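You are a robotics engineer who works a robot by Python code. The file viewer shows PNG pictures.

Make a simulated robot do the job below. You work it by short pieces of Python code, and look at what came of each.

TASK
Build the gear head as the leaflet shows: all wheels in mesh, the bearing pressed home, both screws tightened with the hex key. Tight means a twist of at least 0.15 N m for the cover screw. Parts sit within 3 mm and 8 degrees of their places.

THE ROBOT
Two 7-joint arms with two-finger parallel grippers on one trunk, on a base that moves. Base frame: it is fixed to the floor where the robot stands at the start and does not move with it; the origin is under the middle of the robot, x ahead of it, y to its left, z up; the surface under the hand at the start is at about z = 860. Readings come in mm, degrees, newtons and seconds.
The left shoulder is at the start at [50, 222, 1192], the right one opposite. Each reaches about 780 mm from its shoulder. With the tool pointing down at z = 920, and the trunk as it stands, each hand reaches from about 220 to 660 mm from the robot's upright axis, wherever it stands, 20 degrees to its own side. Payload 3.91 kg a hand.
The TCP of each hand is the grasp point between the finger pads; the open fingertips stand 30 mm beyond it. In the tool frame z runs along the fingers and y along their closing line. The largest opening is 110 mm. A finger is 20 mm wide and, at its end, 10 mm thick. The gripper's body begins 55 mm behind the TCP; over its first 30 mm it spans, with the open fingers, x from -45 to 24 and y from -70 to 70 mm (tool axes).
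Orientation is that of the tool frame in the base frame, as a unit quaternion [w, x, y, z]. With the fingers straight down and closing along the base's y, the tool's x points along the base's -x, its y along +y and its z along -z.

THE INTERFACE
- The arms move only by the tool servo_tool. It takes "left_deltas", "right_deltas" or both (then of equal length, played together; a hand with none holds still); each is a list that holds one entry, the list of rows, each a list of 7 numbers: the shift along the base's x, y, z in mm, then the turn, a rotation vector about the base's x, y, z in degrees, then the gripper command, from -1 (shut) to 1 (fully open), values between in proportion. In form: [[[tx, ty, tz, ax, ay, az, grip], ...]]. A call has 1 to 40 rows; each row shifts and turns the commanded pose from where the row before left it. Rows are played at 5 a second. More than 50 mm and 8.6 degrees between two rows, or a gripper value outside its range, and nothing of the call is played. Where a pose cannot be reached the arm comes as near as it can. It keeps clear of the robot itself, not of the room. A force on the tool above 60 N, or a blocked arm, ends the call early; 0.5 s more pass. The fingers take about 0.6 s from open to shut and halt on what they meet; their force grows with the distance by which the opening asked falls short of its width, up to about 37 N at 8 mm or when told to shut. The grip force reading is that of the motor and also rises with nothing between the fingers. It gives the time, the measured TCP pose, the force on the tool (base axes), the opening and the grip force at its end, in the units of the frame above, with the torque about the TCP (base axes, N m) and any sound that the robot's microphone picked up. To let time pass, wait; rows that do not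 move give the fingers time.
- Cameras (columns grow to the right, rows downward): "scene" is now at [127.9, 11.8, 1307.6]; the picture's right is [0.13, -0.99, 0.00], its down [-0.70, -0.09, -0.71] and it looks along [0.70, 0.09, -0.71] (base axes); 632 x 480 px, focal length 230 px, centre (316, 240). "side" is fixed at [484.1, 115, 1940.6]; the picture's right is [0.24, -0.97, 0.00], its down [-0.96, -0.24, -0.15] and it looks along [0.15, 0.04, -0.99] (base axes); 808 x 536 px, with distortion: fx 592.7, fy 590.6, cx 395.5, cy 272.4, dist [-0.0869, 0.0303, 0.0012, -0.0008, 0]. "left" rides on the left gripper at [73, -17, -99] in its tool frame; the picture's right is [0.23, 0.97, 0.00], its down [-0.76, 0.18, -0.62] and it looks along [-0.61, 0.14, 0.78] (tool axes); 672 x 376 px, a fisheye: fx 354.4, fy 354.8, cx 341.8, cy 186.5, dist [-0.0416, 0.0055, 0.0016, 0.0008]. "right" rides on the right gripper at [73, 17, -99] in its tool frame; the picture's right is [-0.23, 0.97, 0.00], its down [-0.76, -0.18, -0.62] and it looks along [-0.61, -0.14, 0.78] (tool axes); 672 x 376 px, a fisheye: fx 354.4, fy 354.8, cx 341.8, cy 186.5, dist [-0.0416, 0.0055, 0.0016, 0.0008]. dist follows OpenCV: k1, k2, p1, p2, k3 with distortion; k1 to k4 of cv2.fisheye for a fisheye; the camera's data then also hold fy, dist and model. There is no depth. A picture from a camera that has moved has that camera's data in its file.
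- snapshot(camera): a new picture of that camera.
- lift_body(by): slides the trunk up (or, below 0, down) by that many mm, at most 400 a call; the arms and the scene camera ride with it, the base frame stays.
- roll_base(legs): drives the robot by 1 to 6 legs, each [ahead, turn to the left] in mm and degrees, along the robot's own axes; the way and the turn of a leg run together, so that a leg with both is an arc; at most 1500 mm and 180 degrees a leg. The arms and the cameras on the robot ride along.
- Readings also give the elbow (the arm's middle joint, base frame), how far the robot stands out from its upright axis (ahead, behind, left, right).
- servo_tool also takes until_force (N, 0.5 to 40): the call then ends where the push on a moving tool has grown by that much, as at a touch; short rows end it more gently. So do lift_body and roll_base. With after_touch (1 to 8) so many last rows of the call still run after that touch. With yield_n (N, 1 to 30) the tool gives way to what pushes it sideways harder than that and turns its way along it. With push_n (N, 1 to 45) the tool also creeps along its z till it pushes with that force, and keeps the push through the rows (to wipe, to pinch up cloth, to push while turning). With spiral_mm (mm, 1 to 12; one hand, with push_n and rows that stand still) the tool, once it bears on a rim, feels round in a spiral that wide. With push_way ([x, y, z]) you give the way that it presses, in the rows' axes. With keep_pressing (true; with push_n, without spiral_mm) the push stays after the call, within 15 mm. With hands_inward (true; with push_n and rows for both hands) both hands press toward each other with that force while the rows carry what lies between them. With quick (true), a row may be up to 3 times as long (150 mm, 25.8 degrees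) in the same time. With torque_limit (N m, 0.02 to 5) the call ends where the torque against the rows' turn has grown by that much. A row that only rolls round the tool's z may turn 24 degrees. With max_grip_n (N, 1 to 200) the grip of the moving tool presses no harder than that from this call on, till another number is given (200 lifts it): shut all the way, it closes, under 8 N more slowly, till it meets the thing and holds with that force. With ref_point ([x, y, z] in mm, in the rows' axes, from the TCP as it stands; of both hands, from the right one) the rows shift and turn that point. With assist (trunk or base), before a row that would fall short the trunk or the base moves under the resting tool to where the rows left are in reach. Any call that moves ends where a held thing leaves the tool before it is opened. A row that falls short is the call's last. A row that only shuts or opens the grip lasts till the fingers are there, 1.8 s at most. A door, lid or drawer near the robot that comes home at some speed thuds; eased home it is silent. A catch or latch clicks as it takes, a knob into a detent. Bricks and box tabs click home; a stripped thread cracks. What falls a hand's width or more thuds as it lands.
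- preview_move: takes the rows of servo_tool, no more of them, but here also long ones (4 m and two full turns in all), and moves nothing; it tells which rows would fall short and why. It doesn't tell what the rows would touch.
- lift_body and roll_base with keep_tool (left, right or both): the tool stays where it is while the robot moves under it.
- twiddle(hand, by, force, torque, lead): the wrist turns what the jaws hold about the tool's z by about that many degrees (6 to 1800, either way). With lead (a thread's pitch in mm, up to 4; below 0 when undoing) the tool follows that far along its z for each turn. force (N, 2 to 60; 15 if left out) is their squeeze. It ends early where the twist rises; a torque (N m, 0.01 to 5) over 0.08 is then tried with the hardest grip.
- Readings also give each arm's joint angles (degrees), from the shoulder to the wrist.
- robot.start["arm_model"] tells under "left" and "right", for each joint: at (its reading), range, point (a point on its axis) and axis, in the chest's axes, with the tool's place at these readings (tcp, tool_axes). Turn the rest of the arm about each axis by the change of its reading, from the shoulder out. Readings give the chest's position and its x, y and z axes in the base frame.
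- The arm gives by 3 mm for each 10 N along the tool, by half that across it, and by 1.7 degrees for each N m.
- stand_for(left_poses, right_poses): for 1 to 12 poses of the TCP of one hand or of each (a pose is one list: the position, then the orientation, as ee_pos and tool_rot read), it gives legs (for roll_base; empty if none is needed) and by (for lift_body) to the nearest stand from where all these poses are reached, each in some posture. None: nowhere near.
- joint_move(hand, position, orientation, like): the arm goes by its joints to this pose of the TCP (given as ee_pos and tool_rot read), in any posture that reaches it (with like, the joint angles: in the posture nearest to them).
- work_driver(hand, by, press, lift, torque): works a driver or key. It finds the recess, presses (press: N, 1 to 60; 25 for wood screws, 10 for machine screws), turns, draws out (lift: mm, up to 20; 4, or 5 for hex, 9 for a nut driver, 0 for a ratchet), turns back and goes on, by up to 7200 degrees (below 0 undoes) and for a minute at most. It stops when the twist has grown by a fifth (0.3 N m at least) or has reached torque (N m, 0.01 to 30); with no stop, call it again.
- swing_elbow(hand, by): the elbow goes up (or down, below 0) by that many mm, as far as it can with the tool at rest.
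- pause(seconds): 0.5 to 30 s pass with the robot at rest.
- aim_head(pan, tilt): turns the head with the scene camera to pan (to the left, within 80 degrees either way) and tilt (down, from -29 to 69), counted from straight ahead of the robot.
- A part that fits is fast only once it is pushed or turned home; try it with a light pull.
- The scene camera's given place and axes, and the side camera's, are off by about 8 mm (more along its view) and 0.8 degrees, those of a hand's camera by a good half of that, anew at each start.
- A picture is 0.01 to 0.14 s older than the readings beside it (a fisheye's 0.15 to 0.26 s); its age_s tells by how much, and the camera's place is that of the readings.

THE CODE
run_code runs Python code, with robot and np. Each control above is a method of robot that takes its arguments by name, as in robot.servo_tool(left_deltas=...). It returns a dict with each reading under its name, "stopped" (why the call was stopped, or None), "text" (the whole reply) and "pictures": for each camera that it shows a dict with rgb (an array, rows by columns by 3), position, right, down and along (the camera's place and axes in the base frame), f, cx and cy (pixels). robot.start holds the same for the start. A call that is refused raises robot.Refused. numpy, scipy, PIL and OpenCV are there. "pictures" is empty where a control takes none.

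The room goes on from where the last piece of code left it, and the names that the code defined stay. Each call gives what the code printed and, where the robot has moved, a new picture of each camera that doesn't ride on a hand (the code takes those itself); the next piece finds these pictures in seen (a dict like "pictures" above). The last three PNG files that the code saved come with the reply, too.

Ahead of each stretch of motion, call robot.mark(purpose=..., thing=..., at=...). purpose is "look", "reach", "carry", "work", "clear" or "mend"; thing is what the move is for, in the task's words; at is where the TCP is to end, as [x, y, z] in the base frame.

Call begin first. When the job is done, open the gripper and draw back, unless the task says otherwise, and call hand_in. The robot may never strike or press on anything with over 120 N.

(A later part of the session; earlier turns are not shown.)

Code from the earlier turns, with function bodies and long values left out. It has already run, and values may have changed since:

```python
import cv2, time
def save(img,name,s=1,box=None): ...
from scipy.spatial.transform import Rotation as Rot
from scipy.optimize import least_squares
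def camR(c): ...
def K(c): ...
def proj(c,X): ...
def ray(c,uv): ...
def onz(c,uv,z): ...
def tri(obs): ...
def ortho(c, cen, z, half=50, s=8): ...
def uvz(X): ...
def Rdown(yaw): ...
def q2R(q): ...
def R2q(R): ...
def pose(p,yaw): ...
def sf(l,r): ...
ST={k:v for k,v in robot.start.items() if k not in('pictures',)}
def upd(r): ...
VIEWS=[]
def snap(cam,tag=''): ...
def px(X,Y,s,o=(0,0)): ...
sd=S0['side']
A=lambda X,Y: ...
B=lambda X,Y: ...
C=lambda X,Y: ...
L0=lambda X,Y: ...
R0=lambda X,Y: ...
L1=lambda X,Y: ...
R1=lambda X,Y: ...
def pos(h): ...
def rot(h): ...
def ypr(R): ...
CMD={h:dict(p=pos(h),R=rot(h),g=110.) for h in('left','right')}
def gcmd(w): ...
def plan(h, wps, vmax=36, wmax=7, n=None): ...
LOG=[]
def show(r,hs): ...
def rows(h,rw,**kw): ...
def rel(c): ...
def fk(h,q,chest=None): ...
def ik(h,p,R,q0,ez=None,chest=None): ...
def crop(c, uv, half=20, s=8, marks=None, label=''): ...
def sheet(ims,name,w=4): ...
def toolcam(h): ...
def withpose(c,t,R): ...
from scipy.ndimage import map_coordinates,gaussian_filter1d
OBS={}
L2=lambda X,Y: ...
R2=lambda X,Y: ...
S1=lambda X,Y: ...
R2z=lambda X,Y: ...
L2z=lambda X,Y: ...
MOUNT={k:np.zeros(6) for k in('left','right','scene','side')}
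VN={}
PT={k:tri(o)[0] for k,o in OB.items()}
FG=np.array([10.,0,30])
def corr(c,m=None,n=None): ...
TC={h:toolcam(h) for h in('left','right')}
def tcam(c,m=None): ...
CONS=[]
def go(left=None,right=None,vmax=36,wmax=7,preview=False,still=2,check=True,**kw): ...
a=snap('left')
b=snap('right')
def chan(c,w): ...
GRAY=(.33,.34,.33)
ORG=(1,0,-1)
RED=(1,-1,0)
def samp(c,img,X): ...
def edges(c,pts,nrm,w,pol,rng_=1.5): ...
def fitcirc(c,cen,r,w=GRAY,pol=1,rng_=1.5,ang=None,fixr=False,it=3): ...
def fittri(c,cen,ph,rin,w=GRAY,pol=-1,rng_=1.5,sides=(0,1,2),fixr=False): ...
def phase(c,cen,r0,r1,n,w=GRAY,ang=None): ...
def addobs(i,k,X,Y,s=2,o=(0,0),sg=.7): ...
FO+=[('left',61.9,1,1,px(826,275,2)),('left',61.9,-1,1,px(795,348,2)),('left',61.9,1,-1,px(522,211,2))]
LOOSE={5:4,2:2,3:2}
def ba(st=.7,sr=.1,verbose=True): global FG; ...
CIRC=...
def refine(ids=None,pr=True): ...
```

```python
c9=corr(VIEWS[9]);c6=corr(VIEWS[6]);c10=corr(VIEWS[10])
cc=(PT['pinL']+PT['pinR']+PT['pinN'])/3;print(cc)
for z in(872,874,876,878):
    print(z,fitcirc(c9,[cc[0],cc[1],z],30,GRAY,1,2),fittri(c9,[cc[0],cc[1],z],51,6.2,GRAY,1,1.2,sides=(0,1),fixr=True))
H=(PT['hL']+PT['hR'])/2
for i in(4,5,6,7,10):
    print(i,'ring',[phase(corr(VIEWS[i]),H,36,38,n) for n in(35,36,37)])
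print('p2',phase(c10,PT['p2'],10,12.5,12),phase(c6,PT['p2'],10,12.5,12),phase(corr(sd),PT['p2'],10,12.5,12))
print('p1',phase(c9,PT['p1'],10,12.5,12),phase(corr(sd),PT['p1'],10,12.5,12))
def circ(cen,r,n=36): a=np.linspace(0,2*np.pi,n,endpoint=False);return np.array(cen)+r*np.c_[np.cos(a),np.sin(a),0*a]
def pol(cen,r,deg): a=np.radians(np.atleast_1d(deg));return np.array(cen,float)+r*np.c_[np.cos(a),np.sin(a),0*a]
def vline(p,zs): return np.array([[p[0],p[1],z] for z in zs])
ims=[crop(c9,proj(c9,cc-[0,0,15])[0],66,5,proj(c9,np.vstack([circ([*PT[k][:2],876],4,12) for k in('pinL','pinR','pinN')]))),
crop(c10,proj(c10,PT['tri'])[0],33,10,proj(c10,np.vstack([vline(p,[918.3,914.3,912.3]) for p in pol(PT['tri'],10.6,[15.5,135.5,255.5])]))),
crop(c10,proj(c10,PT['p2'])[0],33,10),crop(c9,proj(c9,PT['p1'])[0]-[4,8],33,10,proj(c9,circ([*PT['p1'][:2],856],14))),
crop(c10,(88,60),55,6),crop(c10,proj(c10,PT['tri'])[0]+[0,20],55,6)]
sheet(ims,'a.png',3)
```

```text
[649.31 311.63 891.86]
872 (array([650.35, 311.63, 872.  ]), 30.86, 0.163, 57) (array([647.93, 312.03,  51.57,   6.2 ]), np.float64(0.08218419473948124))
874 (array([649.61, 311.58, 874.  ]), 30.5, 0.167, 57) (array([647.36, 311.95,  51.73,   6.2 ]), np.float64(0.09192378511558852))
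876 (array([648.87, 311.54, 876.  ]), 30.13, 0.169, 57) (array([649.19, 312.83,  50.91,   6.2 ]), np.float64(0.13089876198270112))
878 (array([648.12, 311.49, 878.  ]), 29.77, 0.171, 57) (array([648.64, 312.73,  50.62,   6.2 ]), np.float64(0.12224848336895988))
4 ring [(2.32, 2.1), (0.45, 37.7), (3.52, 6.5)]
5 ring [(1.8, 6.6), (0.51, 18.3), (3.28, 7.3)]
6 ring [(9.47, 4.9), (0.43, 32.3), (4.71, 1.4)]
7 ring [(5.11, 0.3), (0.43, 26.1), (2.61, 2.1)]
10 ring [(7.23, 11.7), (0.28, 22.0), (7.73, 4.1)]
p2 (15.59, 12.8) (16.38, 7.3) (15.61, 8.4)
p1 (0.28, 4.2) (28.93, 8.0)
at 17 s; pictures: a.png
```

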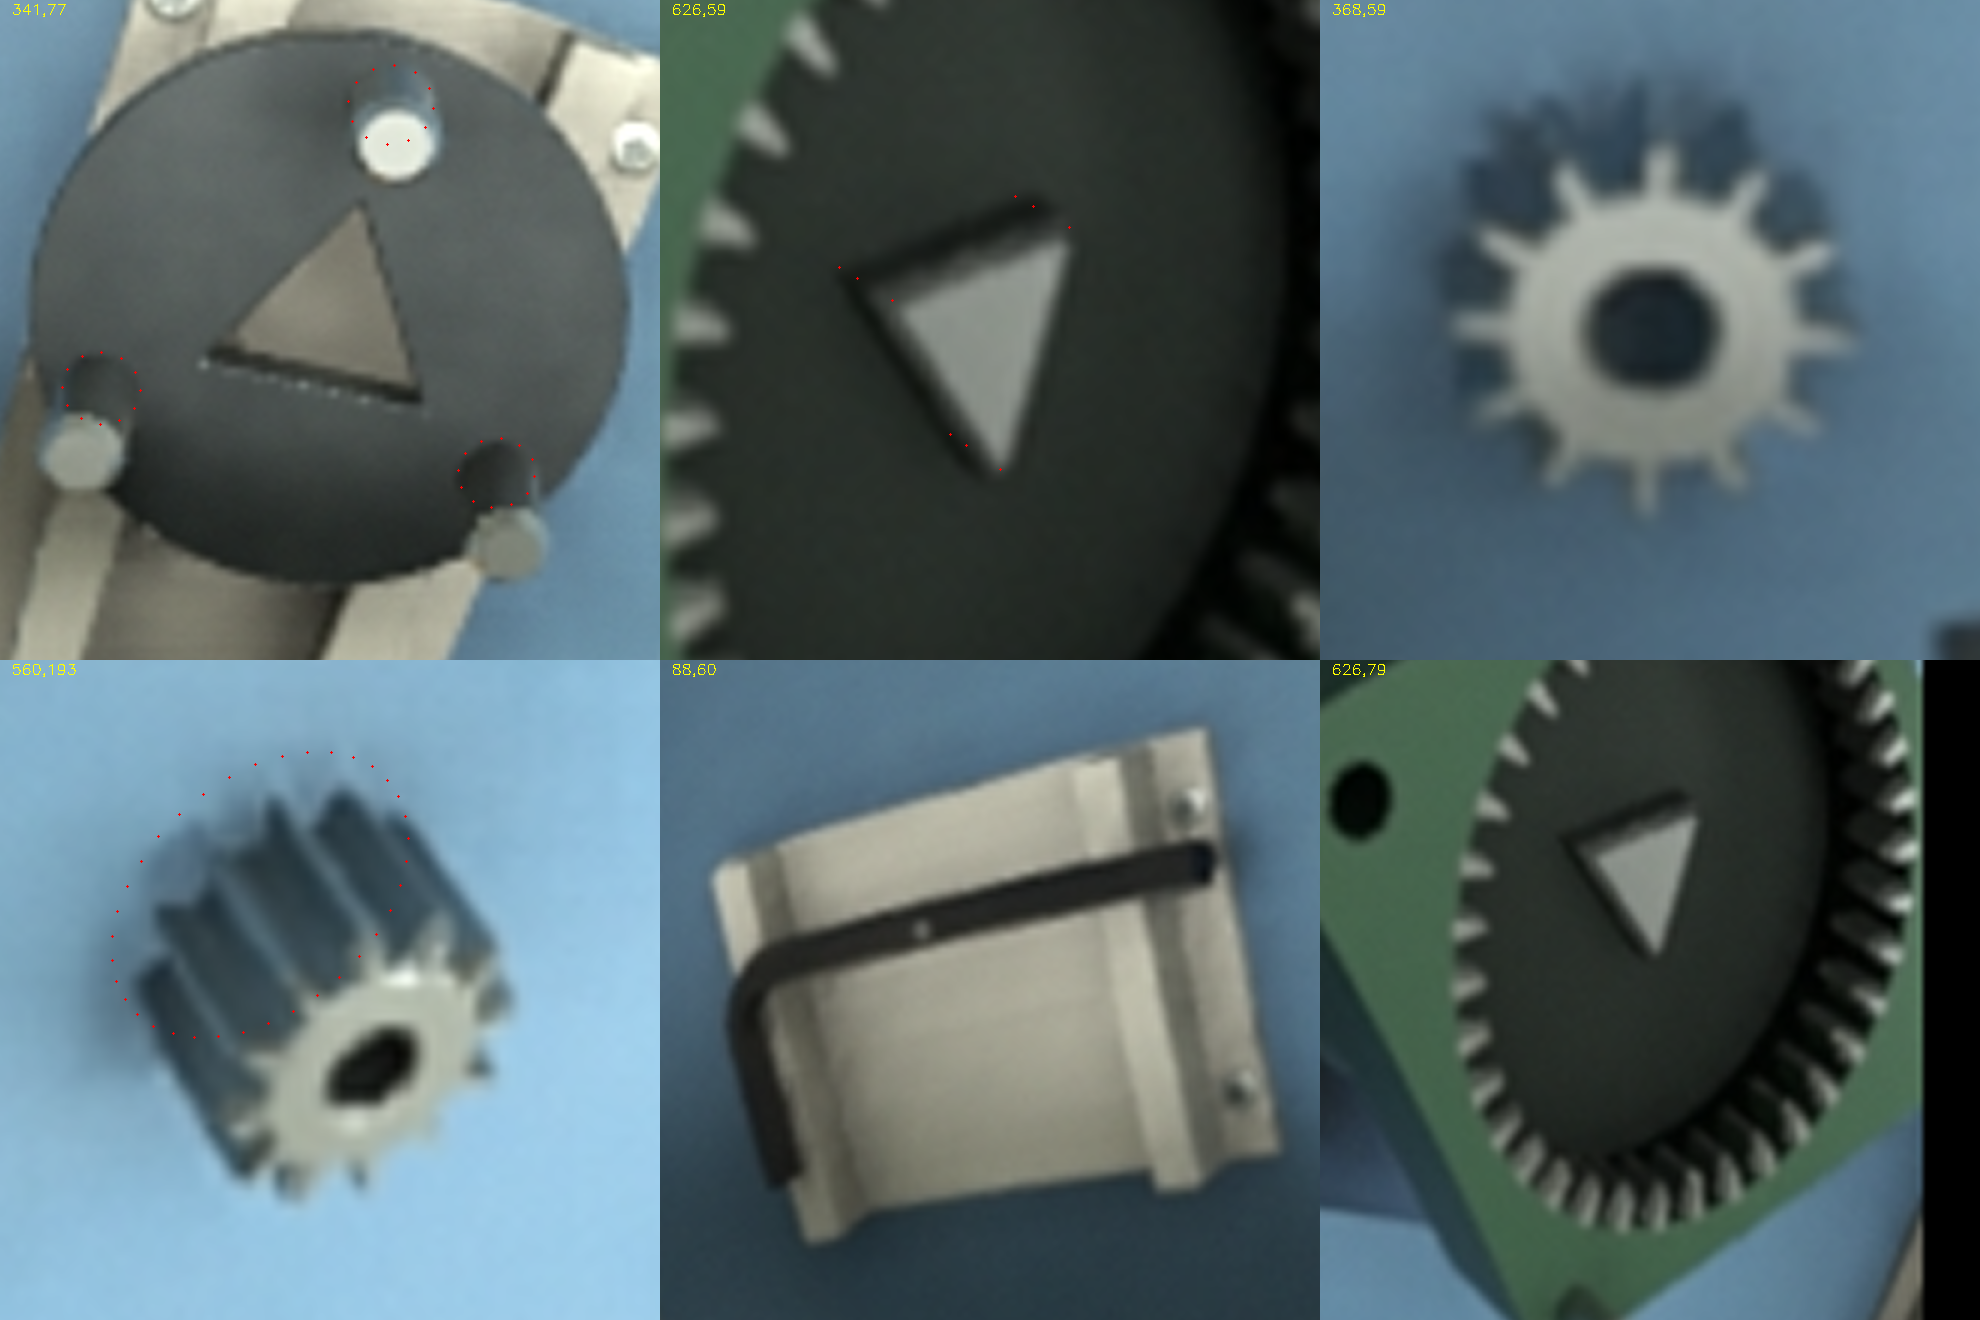

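```python
def truetcp(c):
    cw=corr(c);ct=tcam(c);R=camR(cw)@camR(ct).T
    return cw['position']-R@ct['position'],Rot.from_matrix(R)
def sync(c,rot_=False):
    p,R=truetcp(c);h=c['cam'];print('sync',h,'true',p,ypr(R),'cmd was',CMD[h]['p'],ypr(CMD[h]['R']));CMD[h]['p']=p
    if rot_: CMD[h]['R']=R
sync(VIEWS[9]);sync(VIEWS[10])
g=(PT['pinL']+PT['pinR'])/2+[0,0,24];print(g)
robot.mark(purpose='reach',thing='planet carrier',at=g.tolist())
go([(g,-9.1,60)],vmax=12)
a=snap('left','car pre');rel(a);print(truetcp(a)[0])
ca=corr(a)
sheet([crop(ca,proj(ca,g-[0,0,30])[0],110,6,proj(ca,[PT[k] for k in('pinL','pinR','pinN','was')]))],'a.png',1)
```

```text
sync left true [663.6  309.58 944.96] [-9.17 -0.14 -0.16] cmd was [663. 310. 945.] [-9.  0.  0.]
sync right true [578.19 -69.6  999.46] [-0.03  0.17  0.04] cmd was [ 580.  -70. 1000.] [0. 0. 0.]
[661.02 309.61 915.86]
left p [661.  309.7 915.7] cmd [661.02 309.61 915.86] ypr [-9.18 -0.02 -0.23] F [0.3, -0.4, 0.8] T [-0.01, 0.0, -0.01] open 59.0 gf 0.1 
   q [83.9, 26.7, -97.9, 91.0, -95.6, 79.3, -131.7] elb [486.6, 540.1, 1157.5]
stopped: None | clock: 18.4 | left_mean force: [0.19, 0.07, 0.05] | right_mean force: [0.01, -0.05, 0.25] | left joints allow a turn about the tool's z of: [40.0, -300.0] | chest position: [216.5, 159.3, 1191.1]
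11 left cam in tool [ 75.71 -16.88 -97.46] [-32.6  -25.85  73.62]
[659.25 310.55 914.48]
at 18 s; pictures: scene, side, a.png
```

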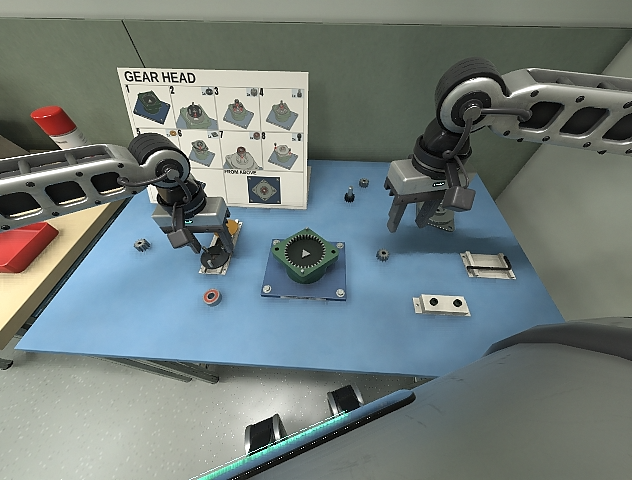

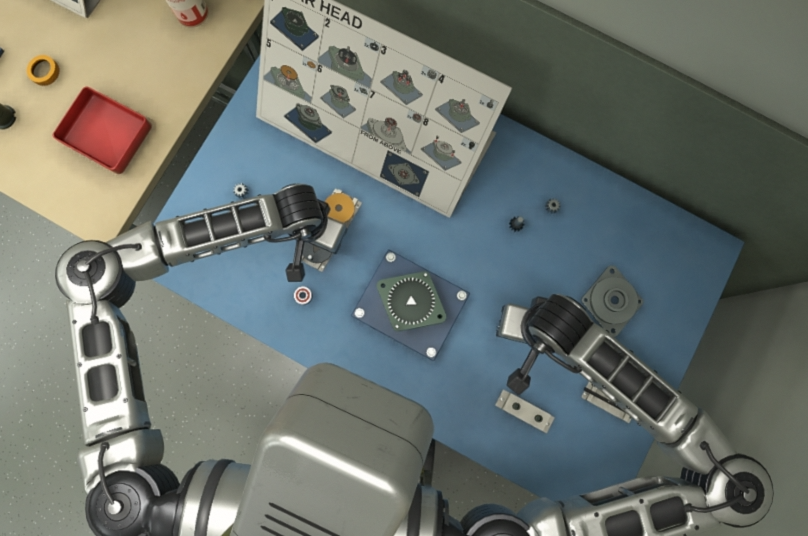

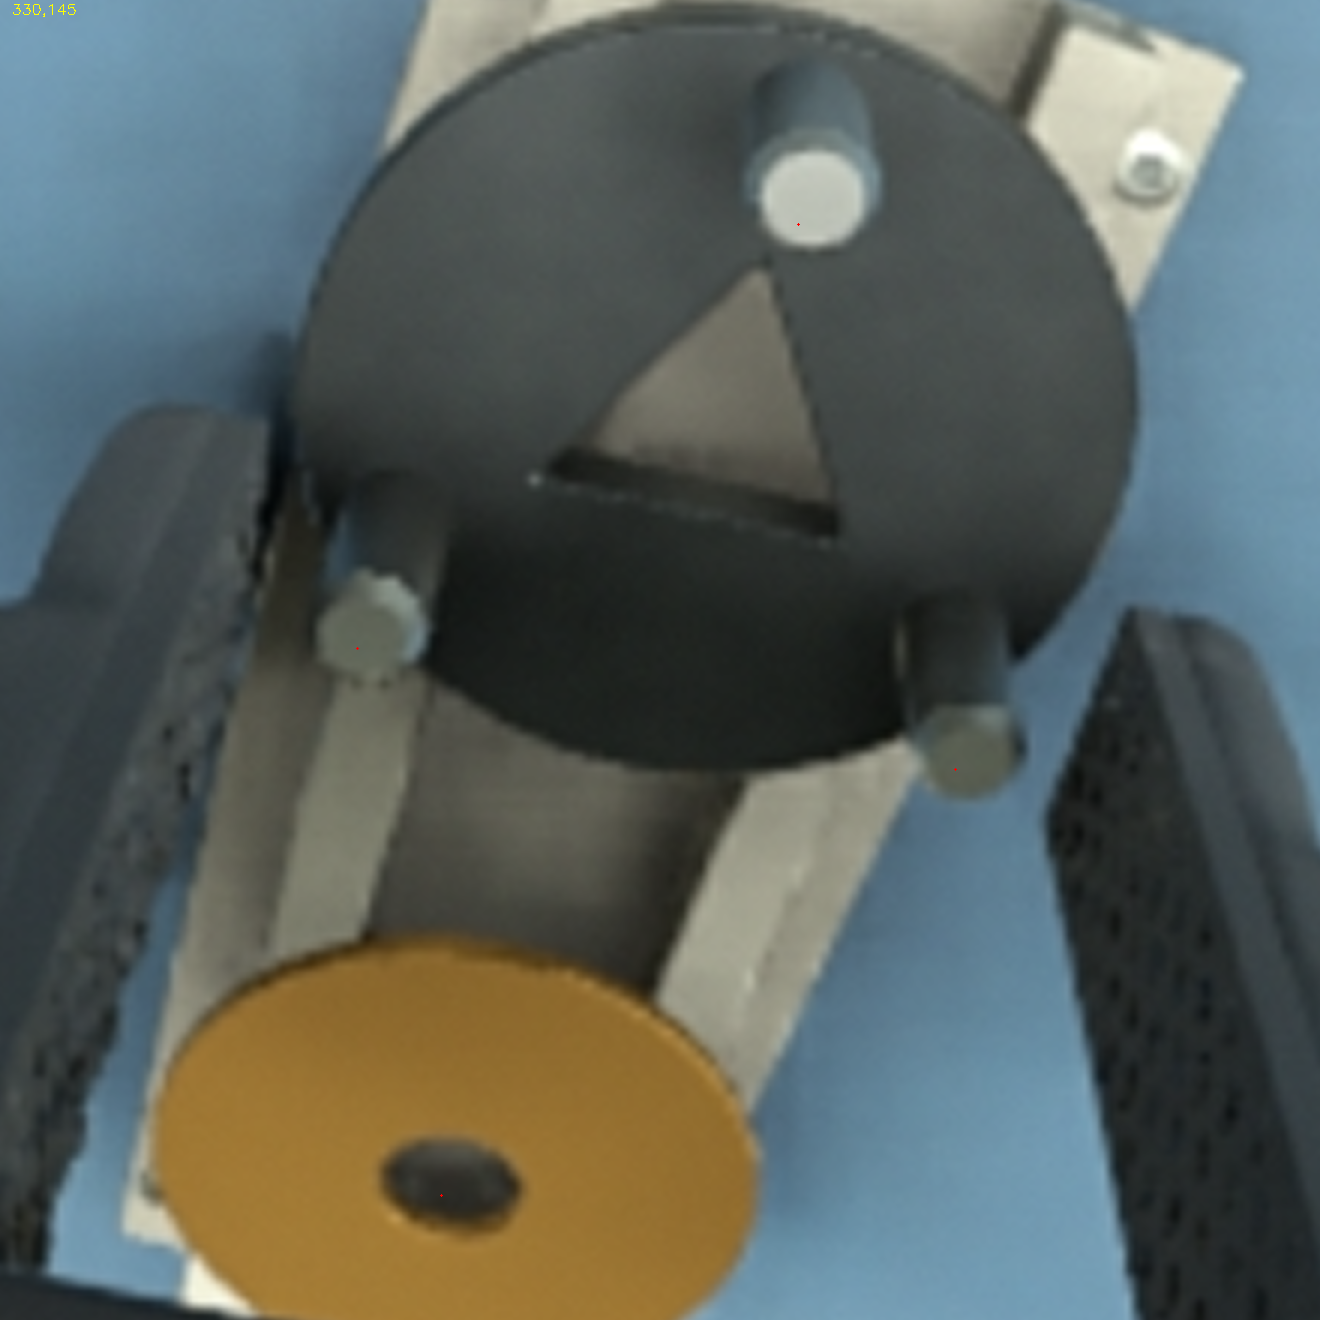

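```python
def cpx(X,Y,cen,half,s): return np.array([cen[0]-half+(X+.5)/s,cen[1]-half+(Y+.5)/s])
for k,X,Y in[('pinN',813,198),('pinR',366,635),('pinL',968,754),('was',451,1188)]: OBS[(11,k)]=(cpx(X,Y,(330,145),110,6),.4)
for k,X,Y in[('pinN',396,146),('pinR',81,459),('pinL',508,547)]: OBS[(9,k)]=(cpx(X,Y,(341,77),66,5),.4)
FO+=[('left',59,1,1,cpx(1126,606,(330,145),110,6)),('left',59,-1,1,cpx(1043,822,(330,145),110,6)),('left',59,1,-1,cpx(270,421,(330,145),110,6))]
def toolcam(h):
    cs=[c for c in VIEWS if c['cam']==h]
    t=np.mean([q2R(c['q']).inv().apply(c.get('pos0',c['position'])-c['p']) for c in cs],0)
    R=Rot.concatenate([q2R(c['q']).inv()*Rot.from_matrix(c.get('R0',camR(c))) for c in cs]).mean()
    return t,R
def fuse(c):
    if c['cam'] not in TC: return
    c.setdefault('pos0',c['position'].copy());c.setdefault('R0',camR(c))
    t,R=TC[c['cam']];Rt=q2R(c['q'])
    c['position']=(c['pos0']+c['p']+Rt.apply(t))/2
    c['right'],c['down'],c['along']=Rot.concatenate([Rot.from_matrix(c['R0']),Rt*R]).mean().as_matrix().T
def snap(cam,tag=''):
    c=dict(robot.snapshot(camera=cam)['pictures'][cam]);c['cam']=cam;c['tag']=tag
    if cam in TC:
        c['p']=pos(cam);c['q']=np.array(ST[cam+'_tool_rot'],float);c['open']=ST[cam+'_opening'];c['cmd']=dict(CMD[cam]);c['jq']=ST[cam+'_joint angles'];fuse(c)
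    c['id']=len(VIEWS);VIEWS.append(c);return c
for h in TC: TC[h]=toolcam(h)
for c in VIEWS: fuse(c)
ba(st=.6)
for i in(9,11): c=VIEWS[i];print(truetcp(c)[0],c['p'],c['pos0']-q2R(c['q']).apply(TC['left'][0]))
p,R=truetcp(VIEWS[11]);print([R.inv().apply(PT[k]-p) for k in('pinL','pinR','pinN')])
print([np.linalg.norm(PT[a]-PT[b]) for a,b in(('pinL','pinR'),('pinL','pinN'),('pinN','pinR'),('hL','hR'),('dB','dF'))])
```

```text
0 left n 12 rms 0.55 [-0.1   0.16  0.15  0.01 -0.01 -0.04] []
1 right n 8 rms 0.34 [-0.17  0.35 -0.24 -0.01  0.05  0.12] []
2 left n 13 rms 0.30 [ 0.    0.33  0.45  0.1  -0.15  0.01] []
3 right n 13 rms 0.25 [-0.44  0.66 -0.18 -0.08  0.13  0.15] []
4 scene n 14 rms 0.22 [ 0.03 -0.13  0.06 -0.03 -0.01  0.02] []
5 left n 9 rms 0.30 [-1.17  0.13  3.18 -0.99  0.2   0.48] []
6 right n 14 rms 0.21 [-0.21 -0.58  0.33 -0.02 -0.02  0.07] []
7 side n 23 rms 0.17 [ 0.   -0.04 -0.02  0.01  0.01  0.  ] []
8 scene n 21 rms 0.32 [-0.07  0.11 -0.06  0.02  0.03 -0.03] []
9 left n 7 rms 0.18 [ 0.27 -0.39  0.13 -0.02 -0.02  0.01] []
10 right n 6 rms 0.41 [ 0.28  0.36 -0.08  0.02 -0.03 -0.08] [('tri', [-0.1, 0.9])]
11 left n 4 rms 0.12 [ 0.14 -0.09 -0.54 -0.01  0.04 -0.02] []
finger rms 0.5 [ 9.51  0.86 30.  ]
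{'left': array([ 2.96, -0.3 ,  0.89,  0.4 ,  0.33, -0.29]), 'right': array([-3.03,  3.79,  7.15, -0.35,  0.42,  0.14]), 'scene': array([ 0.69,  0.45, -1.88, -0.71,  0.87,  0.79]), 'side': array([ 3.51,  0.66,  6.07, -0.29, -0.5 , -0.04])}
cost 163.15920655087584 262
{'bBL': [663.6, 176.0, 872.3], 'bBR': [626.9, 34.9, 872.3], 'bFL': [551.0, 205.9, 872.3], 'bFR': [514.5, 63.9, 872.3], 'bea': [556.3, 313.0, 875.1], 'covF': [739.3, -223.8, 866.0], 'covL': [676.1, -189.2, 861.9], 'covN': [632.6, -248.9, 863.3], 'dB': [637.9, 107.7, 937.4], 'dF': [541.0, 132.7, 937.4], 'hL': [602.7, 173.3, 929.4], 'hR': [575.3, 66.9, 929.3], 'p1': [718.6, 481.6, 875.8], 'p2': [585.6, -53.3, 875.8], 'p3': [832.9, -91.6, 875.8], 'pinL': [664.1, 330.2, 892.0], 'pinN': [625.5, 315.7, 892.0], 'pinR': [657.8, 289.2, 892.0], 's1': [459.8, -102.7, 883.1], 's2': [448.5, -145.3, 883.4], 'sun': [783.0, -33.8, 899.7], 'tri': [589.2, 120.3, 918.2], 'was': [729.9, 292.4, 872.2]}
[663.09 309.66 944.95] [662.  310.2 944.2] [663.38 309.99 945.24]
[660.37 309.91 914.62] [661.  309.7 915.7] [659.47 310.39 914.62]
[array([-0.44, 20.74, 22.52]), array([ -0.73, -20.77,  22.69]), array([35.41,  0.29, 22.59])]
[np.float64(41.51482516641706), np.float64(41.27184212307904), np.float64(41.825805621465264), np.float64(109.97020953160059), np.float64(100.04198308447316)]
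at 18 s; pictures: none, as the robot has not moved
```

```python
sync(VIEWS[11])
rows('left',[[0,0,1,0,0,0,54],[0,0,0,0,0,0,0],[0,0,0,0,0,0,0]],max_grip_n=20)
if 44<ST['left_opening']<51:
    H=(PT['hL']+PT['hR'])/2;H[:2]=(H[:2]+PT['tri'][:2])/2
    tg=pol([H[0],H[1],980],11.4,-44.5)[0]
    robot.mark(purpose='carry',thing='planet carrier',at=tg.tolist())
    p=CMD['left']['p']
    go([(p+[0,0,25],None,None),((645,255,990),-20,None),(tg+[0,0,14],-44.5,None),(tg,None,None)],vmax=30)
    a=snap('left','car over');rel(a)
    save(a['rgb'],'a.png',2.5)
```

```text
sync left true [660.37 309.91 914.62] [-9.18 -0.02 -0.25] cmd was [661.02 309.61 915.86] [-9.1  0.   0. ]
left p [661.3 311.4 917.4] cmd [660.37 309.91 915.62] ypr [-9.18 -0.02 -0.23] F [-0.5, 0.2, -0.3] T [0.02, -0.02, 0.02] open 48.8 gf 17.5 
   q [84.1, 26.9, -97.8, 91.1, -95.5, 79.4, -131.8] elb [489.7, 540.3, 1159.4]
stopped: None | clock: 19.7 | left_mean force: [0.23, -0.01, -0.32] | right_mean force: [0.21, 0.07, 0.53] | left joints allow a turn about the tool's z of: [40.0, -300.0] | chest position: [216.6, 159.3, 1191.1]
left p [617.  165.9 995. ] cmd [617.  165.9 995. ] ypr [-32.63  -0.03  -0.11] F [-0.8, 0.0, 0.1] T [0.02, 0.01, -0.04] open 29.1 gf 0.1 
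   q [91.0, 6.6, -92.8, 91.0, -89.0, 87.2, -136.1] elb [528.7, 440.6, 1199.3]
stopped: stopped in row 8 (left hand): the held thing left the tool; the commanded pose is now the measured one | clock: 21.8 | left joints allow a turn about the tool's z of: [30.0, -310.0] | chest position: [217.3, 159.4, 1195.5] | stopped in row 8 (left hand): the held thing left the tool; the commanded pose is now the measured one
12 left cam in tool [ 74.72 -17.64 -98.87] [-32.5  -25.76  73.66]
at 22 s; pictures: scene, side, a.png
```

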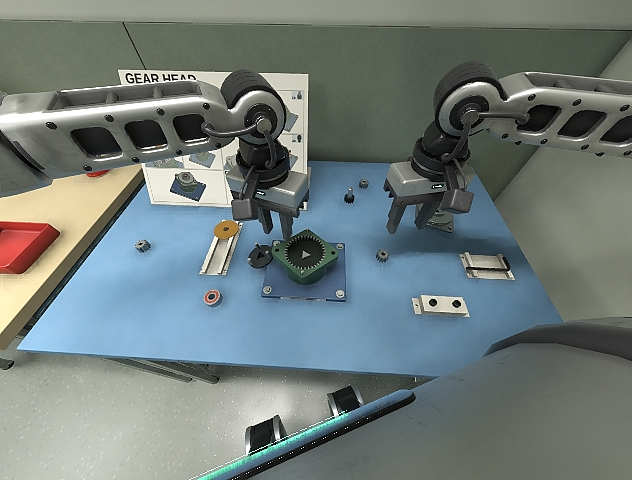

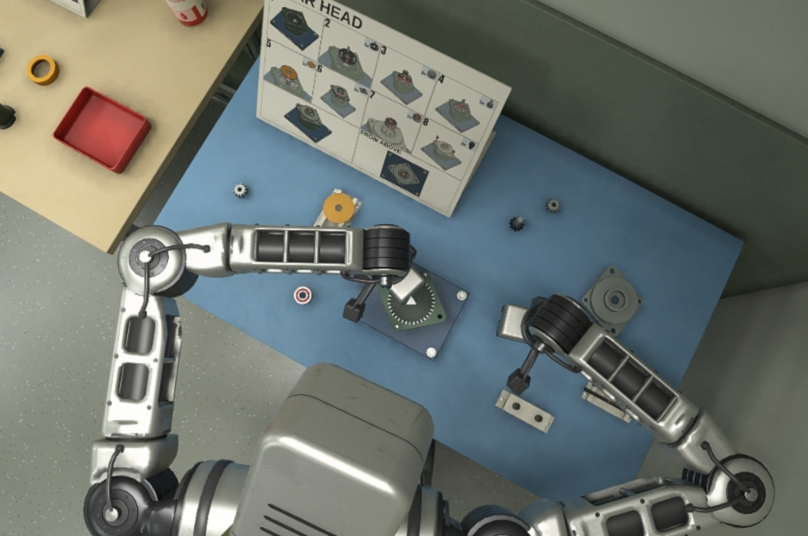

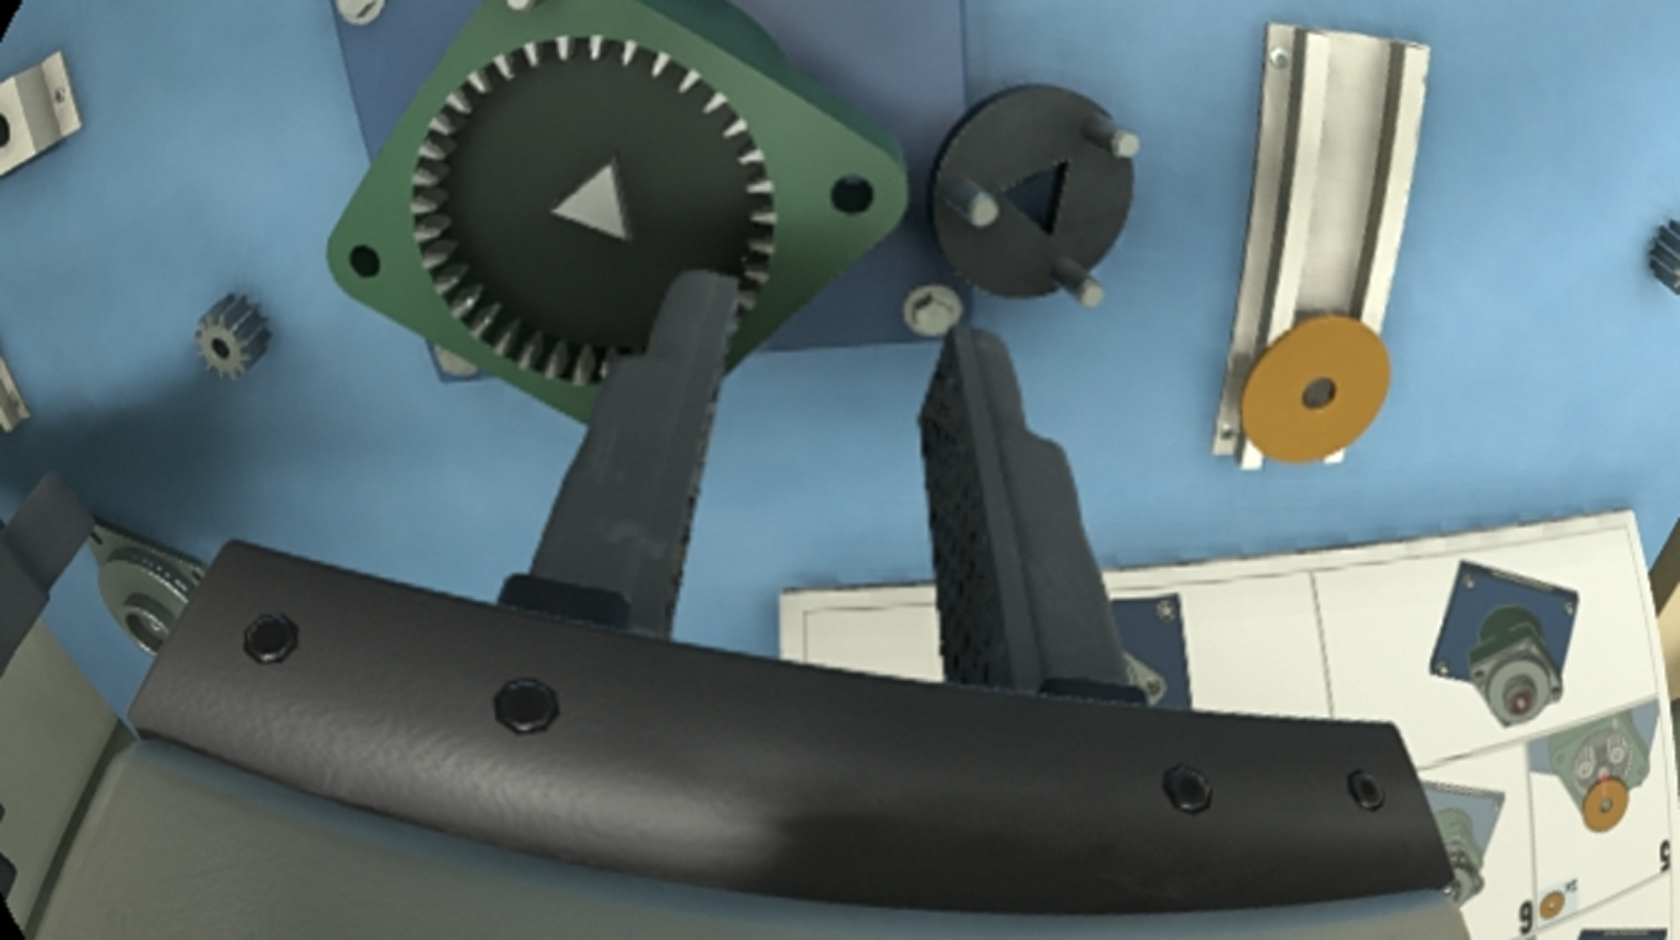

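```python
a=snap('left','after drop');b=snap('right','after drop');s=snap('scene','after drop');print(a['id'],b['id'],s['id'])
print(np.abs(a['rgb'].astype(float)-VIEWS[12]['rgb']).mean())
for k,X,Y in[('hL',852,194),('hR',365,261),('tri',597,203),('was',1319,392),('p2',220,348),('bBL',934,314)]: addobs(a['id'],k,X,Y,2.5)
LOOSE[a['id']]=3
ba(st=.6,verbose=False);refine([a['id']]);ba(st=.6,verbose=9)
sheet([crop(a,(414,77),55,8),crop(s,(262,257),22,20)],'a.png',2)
save(a['rgb'],'b.png',8,(560,210,672,350))
```

```text
13 14 15
9.710941457700102
13 hL (4.09, 0.109, 60) [ 0.56 -0.27]; 13 hR (4.09, 0.056, 60) [ 0.08 -0.15]; 
 13 tri [589.36 120.08  15.27   5.16] 0.07554507731056859
13 was (29.11, 0.17, 60) [0.3  0.14]; 13 p2 (4.09, 0.146, 60) [0.3  0.02]; 9 left n 7 rms 0.14 [ 0.15 -0.41  0.16 -0.03 -0.02  0.01] []
10 right n 6 rms 0.41 [ 0.41  0.31 -0.03  0.03 -0.04 -0.09] [('tri', [-0.1, 0.9])]
11 left n 4 rms 0.13 [ 0.08 -0.13 -0.57 -0.01  0.05 -0.02] []
13 left n 6 rms 0.30 [-0.89 -0.41 -0.55  0.01 -0.11 -0.05] []
finger rms 0.5 [ 9.52  0.86 30.  ]
{'left': array([ 3.09, -0.08,  1.24,  0.37,  0.31, -0.27]), 'right': array([-2.95,  3.56,  6.93, -0.37,  0.39,  0.16]), 'scene': array([ 0.31,  0.32, -1.89, -0.71,  0.9 ,  0.82]), 'side': array([ 3.11,  0.59,  5.92, -0.28, -0.48, -0.  ])}
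cost 172.73715085922927 274
{'bBL': [664.0, 176.1, 872.4], 'bBR': [627.0, 34.9, 872.4], 'bFL': [551.2, 206.1, 872.4], 'bFR': [514.6, 64.1, 872.4], 'bea': [556.5, 313.2, 875.2], 'covF': [739.2, -223.9, 866.1], 'covL': [676.1, -189.2, 862.0], 'covN': [632.5, -248.9, 863.4], 'dB': [638.0, 107.8, 937.5], 'dF': [541.2, 132.8, 937.5], 'hL': [602.9, 173.5, 929.3], 'hR': [575.4, 67.0, 929.3], 'p1': [719.0, 481.6, 875.7], 'p2': [585.6, -53.2, 875.7], 'p3': [833.0, -91.8, 875.7], 'pinL': [664.4, 330.3, 892.0], 'pinN': [625.8, 315.8, 892.0], 'pinR': [658.0, 289.3, 892.0], 's1': [459.8, -102.6, 883.0], 's2': [448.5, -145.2, 883.4], 'sun': [783.0, -33.9, 899.8], 'tri': [589.3, 120.3, 918.5], 'was': [730.1, 292.4, 872.2]}
at 23 s; pictures: a.png, b.png
```

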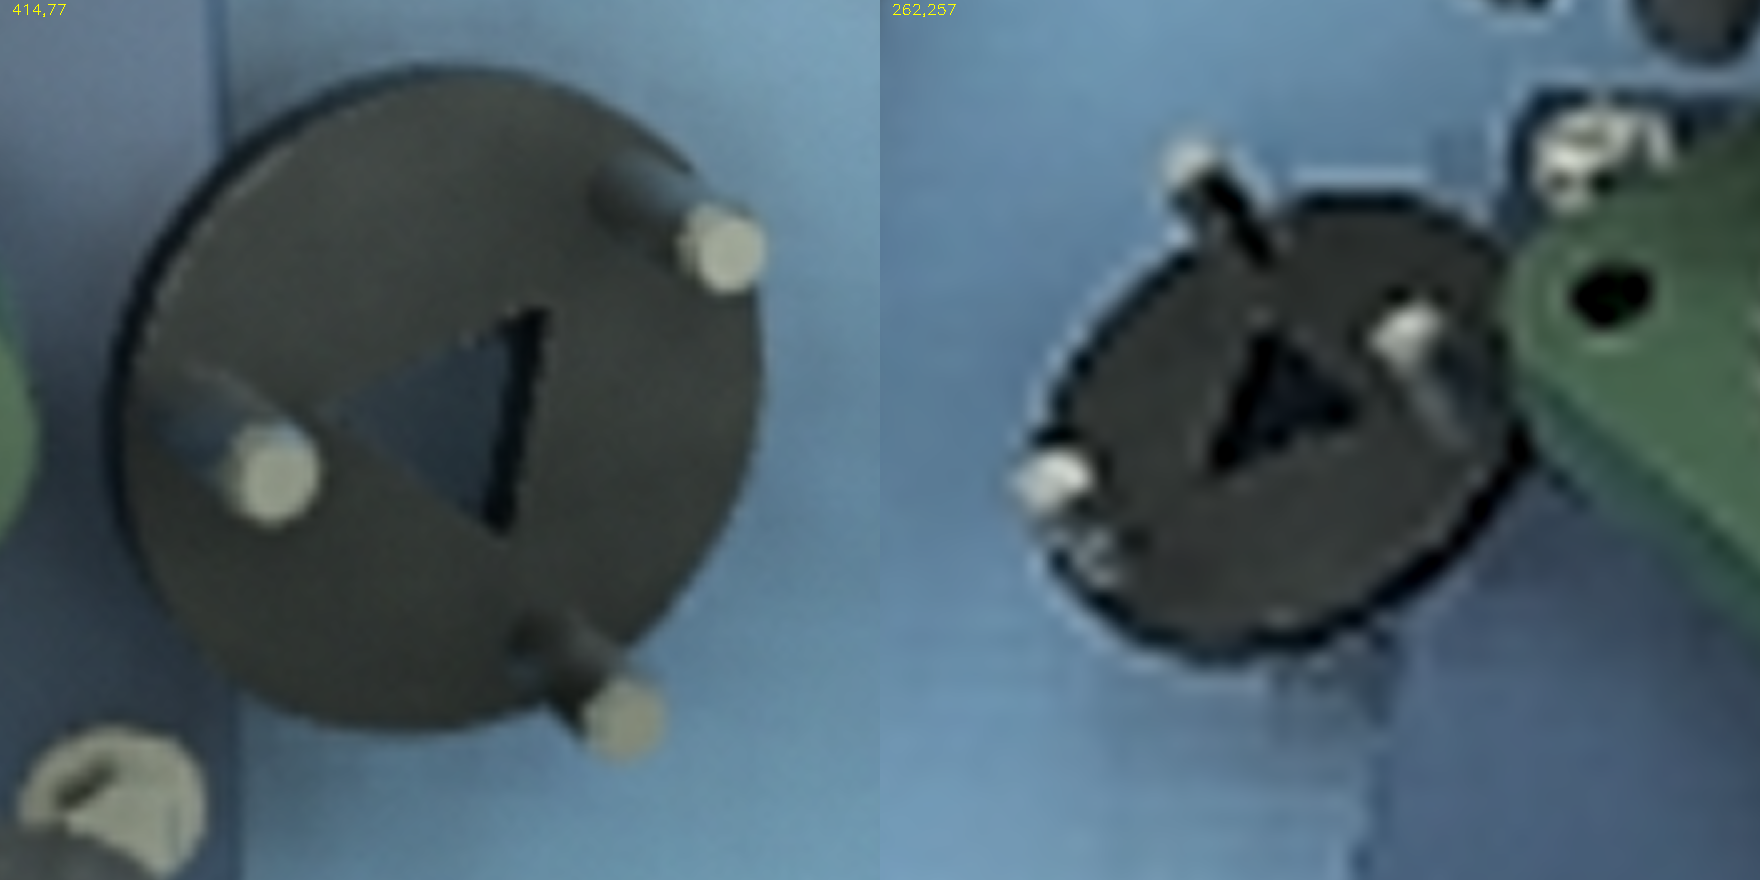

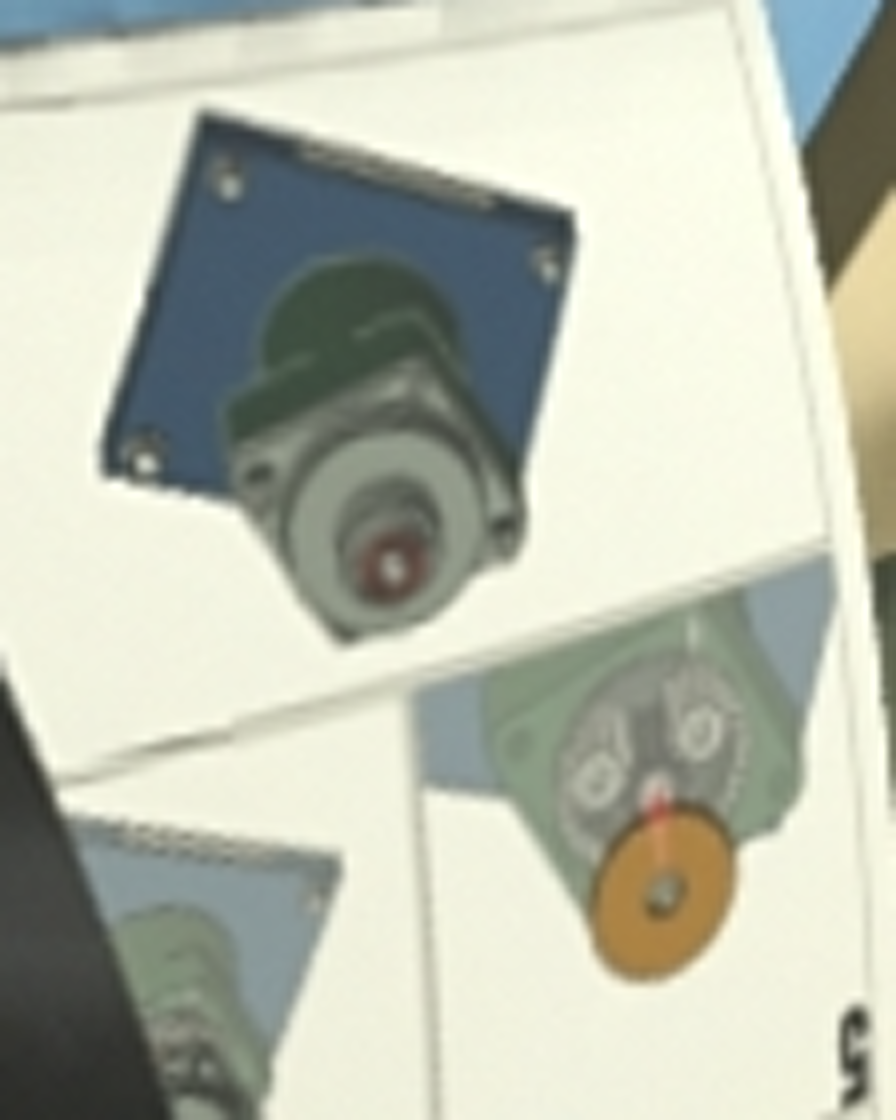

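```python
ca=corr(VIEWS[13]);cs=corr(VIEWS[15])
pa=[cpx(X,Y,(414,77),55,8) for X,Y in[(627,722),(728,251),(273,479)]]  # far, near-left, near housing
ps_=[cpx(X-880,Y,(262,257),22,20) for X,Y in[(1189,165),(1052,482),(1405,332)]]
PINS=pol([0,0,16.3],24,[0,120,240])
def f(x):
    X=Rot.from_rotvec(x[3:6]).apply(PINS)+x[:3]
    return np.r_[(proj(ca,X)-pa).ravel()/.2,(proj(cs,X)-ps_+x[6:8]).ravel()/.25,x[6:8]/.6]
s=least_squares(f,[630,220,870,0,0,0,0,0]);print(s.x[:3],np.degrees(s.x[3:6]),s.fun)
Rc=Rot.from_rotvec(s.x[3:6]);pc=s.x[:3];print('axis',Rc.apply([0,0,1]),np.degrees(np.arccos(Rc.apply([0,0,1])[2])),Rc.apply(PINS)+pc)
M=np.vstack([circ([0,0,0],30,60)]+[circ([p[0],p[1],0],4,12) for p in PINS]+[PINS,pol([0,0,0],13,[0,120,240]),circ([0,0,-5],30,20)])
print('lowest',(Rc.apply(circ([0,0,-5],30))+pc)[:,2].min())
sheet([crop(ca,(414,77),55,8,proj(ca,Rc.apply(M)+pc)),crop(cs,(262,257),22,20,proj(cs,Rc.apply(M)+pc))],'a.png',2)
```

```text
[635.89 214.69 872.58] [-14.49   5.74   5.81] [ 0.16  0.17 -0.24 -0.03  0.09 -0.15  0.43  0.7  -0.71 -0.42  0.34 -0.37 -0.15  0.2 ]
axis [0.09 0.25 0.96] 15.57731411132972 [[661.05 220.93 885.6 ]
 [623.08 237.8  884.54]
 [627.75 197.77 894.69]]
lowest 859.7276319037247
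at 23 s; pictures: a.png
```

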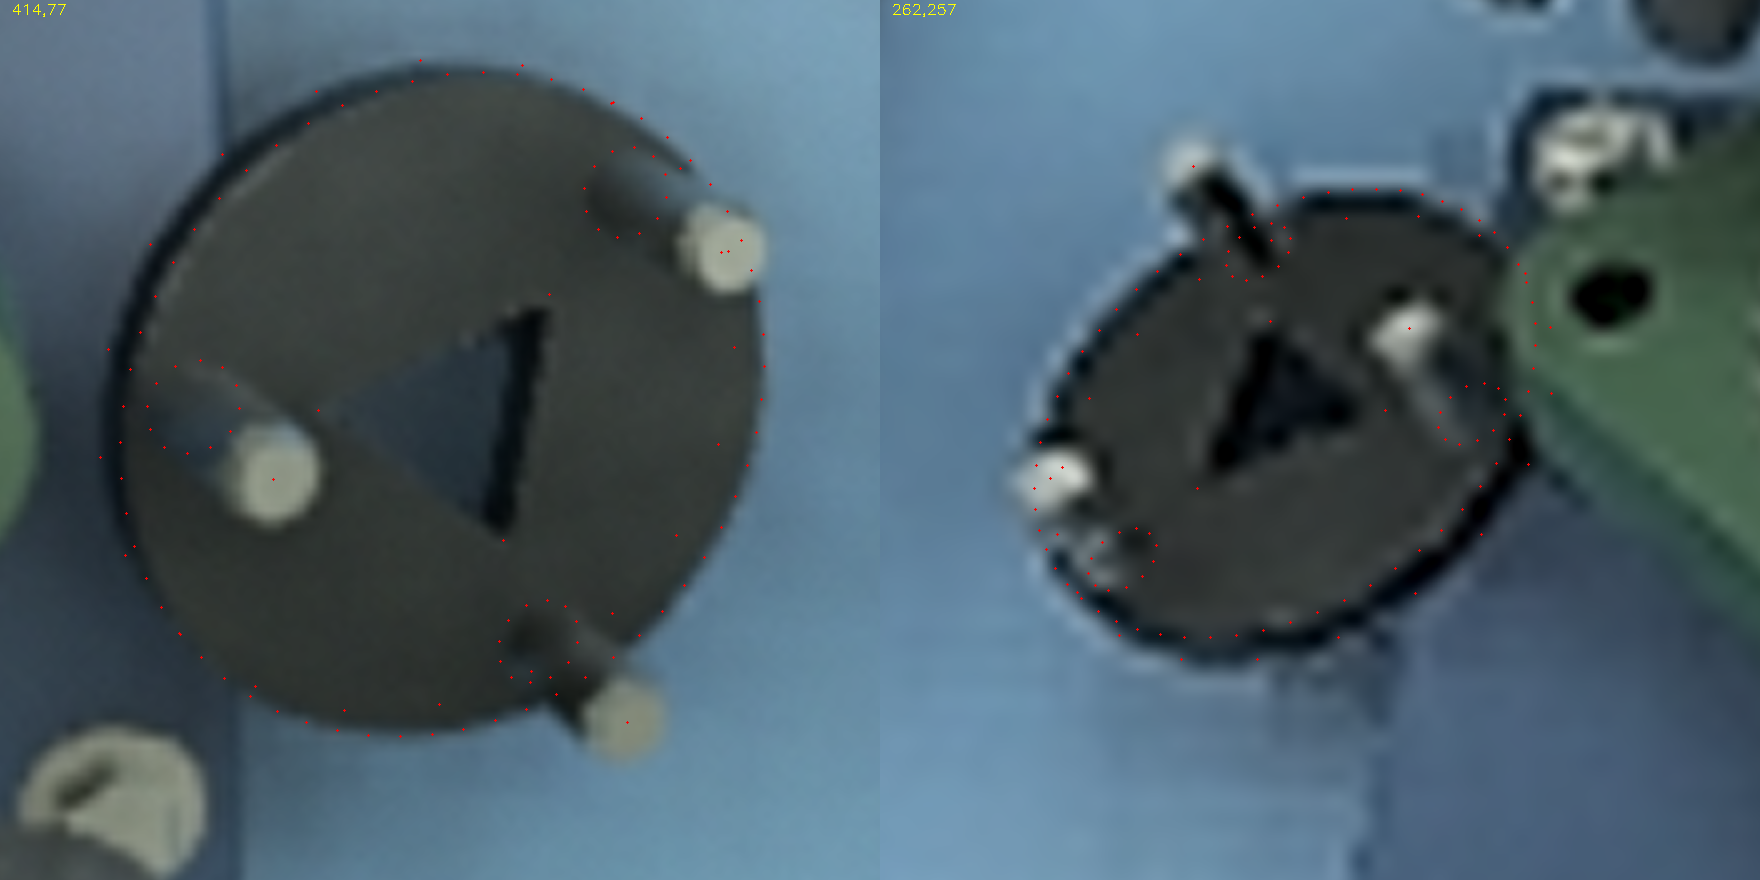

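```python
print([ (r_,phase(ca,H,r_,r_+.2,36)[1]) for r_ in np.arange(32.5,40,.5)])
sync(VIEWS[13]);CMD['left']['g']=29
Rg=Rc*Rdown(0);pg=pc+Rc.apply([19,0,32]);pre=pc+Rc.apply([19,0,58]);print(pg,pre)
robot.mark(purpose='mend',thing='planet carrier',at=pg.tolist())
go([((652,222,985),Rg,26),(pre,None,24)],vmax=25)
a=snap('left','car pre2');ca=corr(a)
sheet([crop(ca,(335,100),100,6,proj(ca,Rc.apply(M)+pc))],'a.png',1)
save(a['rgb'],'b.png',2)
```

```text
[(np.float64(32.5), 0.1), (np.float64(33.0), 1.1), (np.float64(33.5), 2.6), (np.float64(34.0), 4.1), (np.float64(34.5), 6.0), (np.float64(35.0), 10.0), (np.float64(35.5), 15.2), (np.float64(36.0), 19.0), (np.float64(36.5), 21.1), (np.float64(37.0), 22.4), (np.float64(37.5), 23.5), (np.float64(38.0), 24.9), (np.float64(38.5), 25.6), (np.float64(39.0), 22.8), (np.float64(39.5), 14.5)]
sync left true [615.93 165.53 994.66] [-32.67  -0.11  -0.07] cmd was [617.  165.9 995. ] [-32.63  -0.03  -0.11]
[657.45 224.49 901.28] [659.69 231.1  926.33]
left p [658.9 231.3 927.2] cmd [659.69 231.1  926.33] ypr [  4.86   6.51 -14.24] F [-0.2, -0.2, -0.2] T [0.02, -0.02, -0.02] open 23.3 gf 0.1 
   q [79.2, 20.3, -90.7, 84.6, -87.0, 75.3, -119.6] elb [502.8, 511.5, 1142.5]
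stopped: None | clock: 25.4 | left_mean force: [-0.18, -0.25, 0.1] | right_mean force: [-0.08, 0.49, -0.27] | left joints allow a turn about the tool's z of: [50.0, -290.0] | chest position: [217.3, 159.5, 1195.5]
at 25 s; pictures: scene, side, a.png, b.png
```

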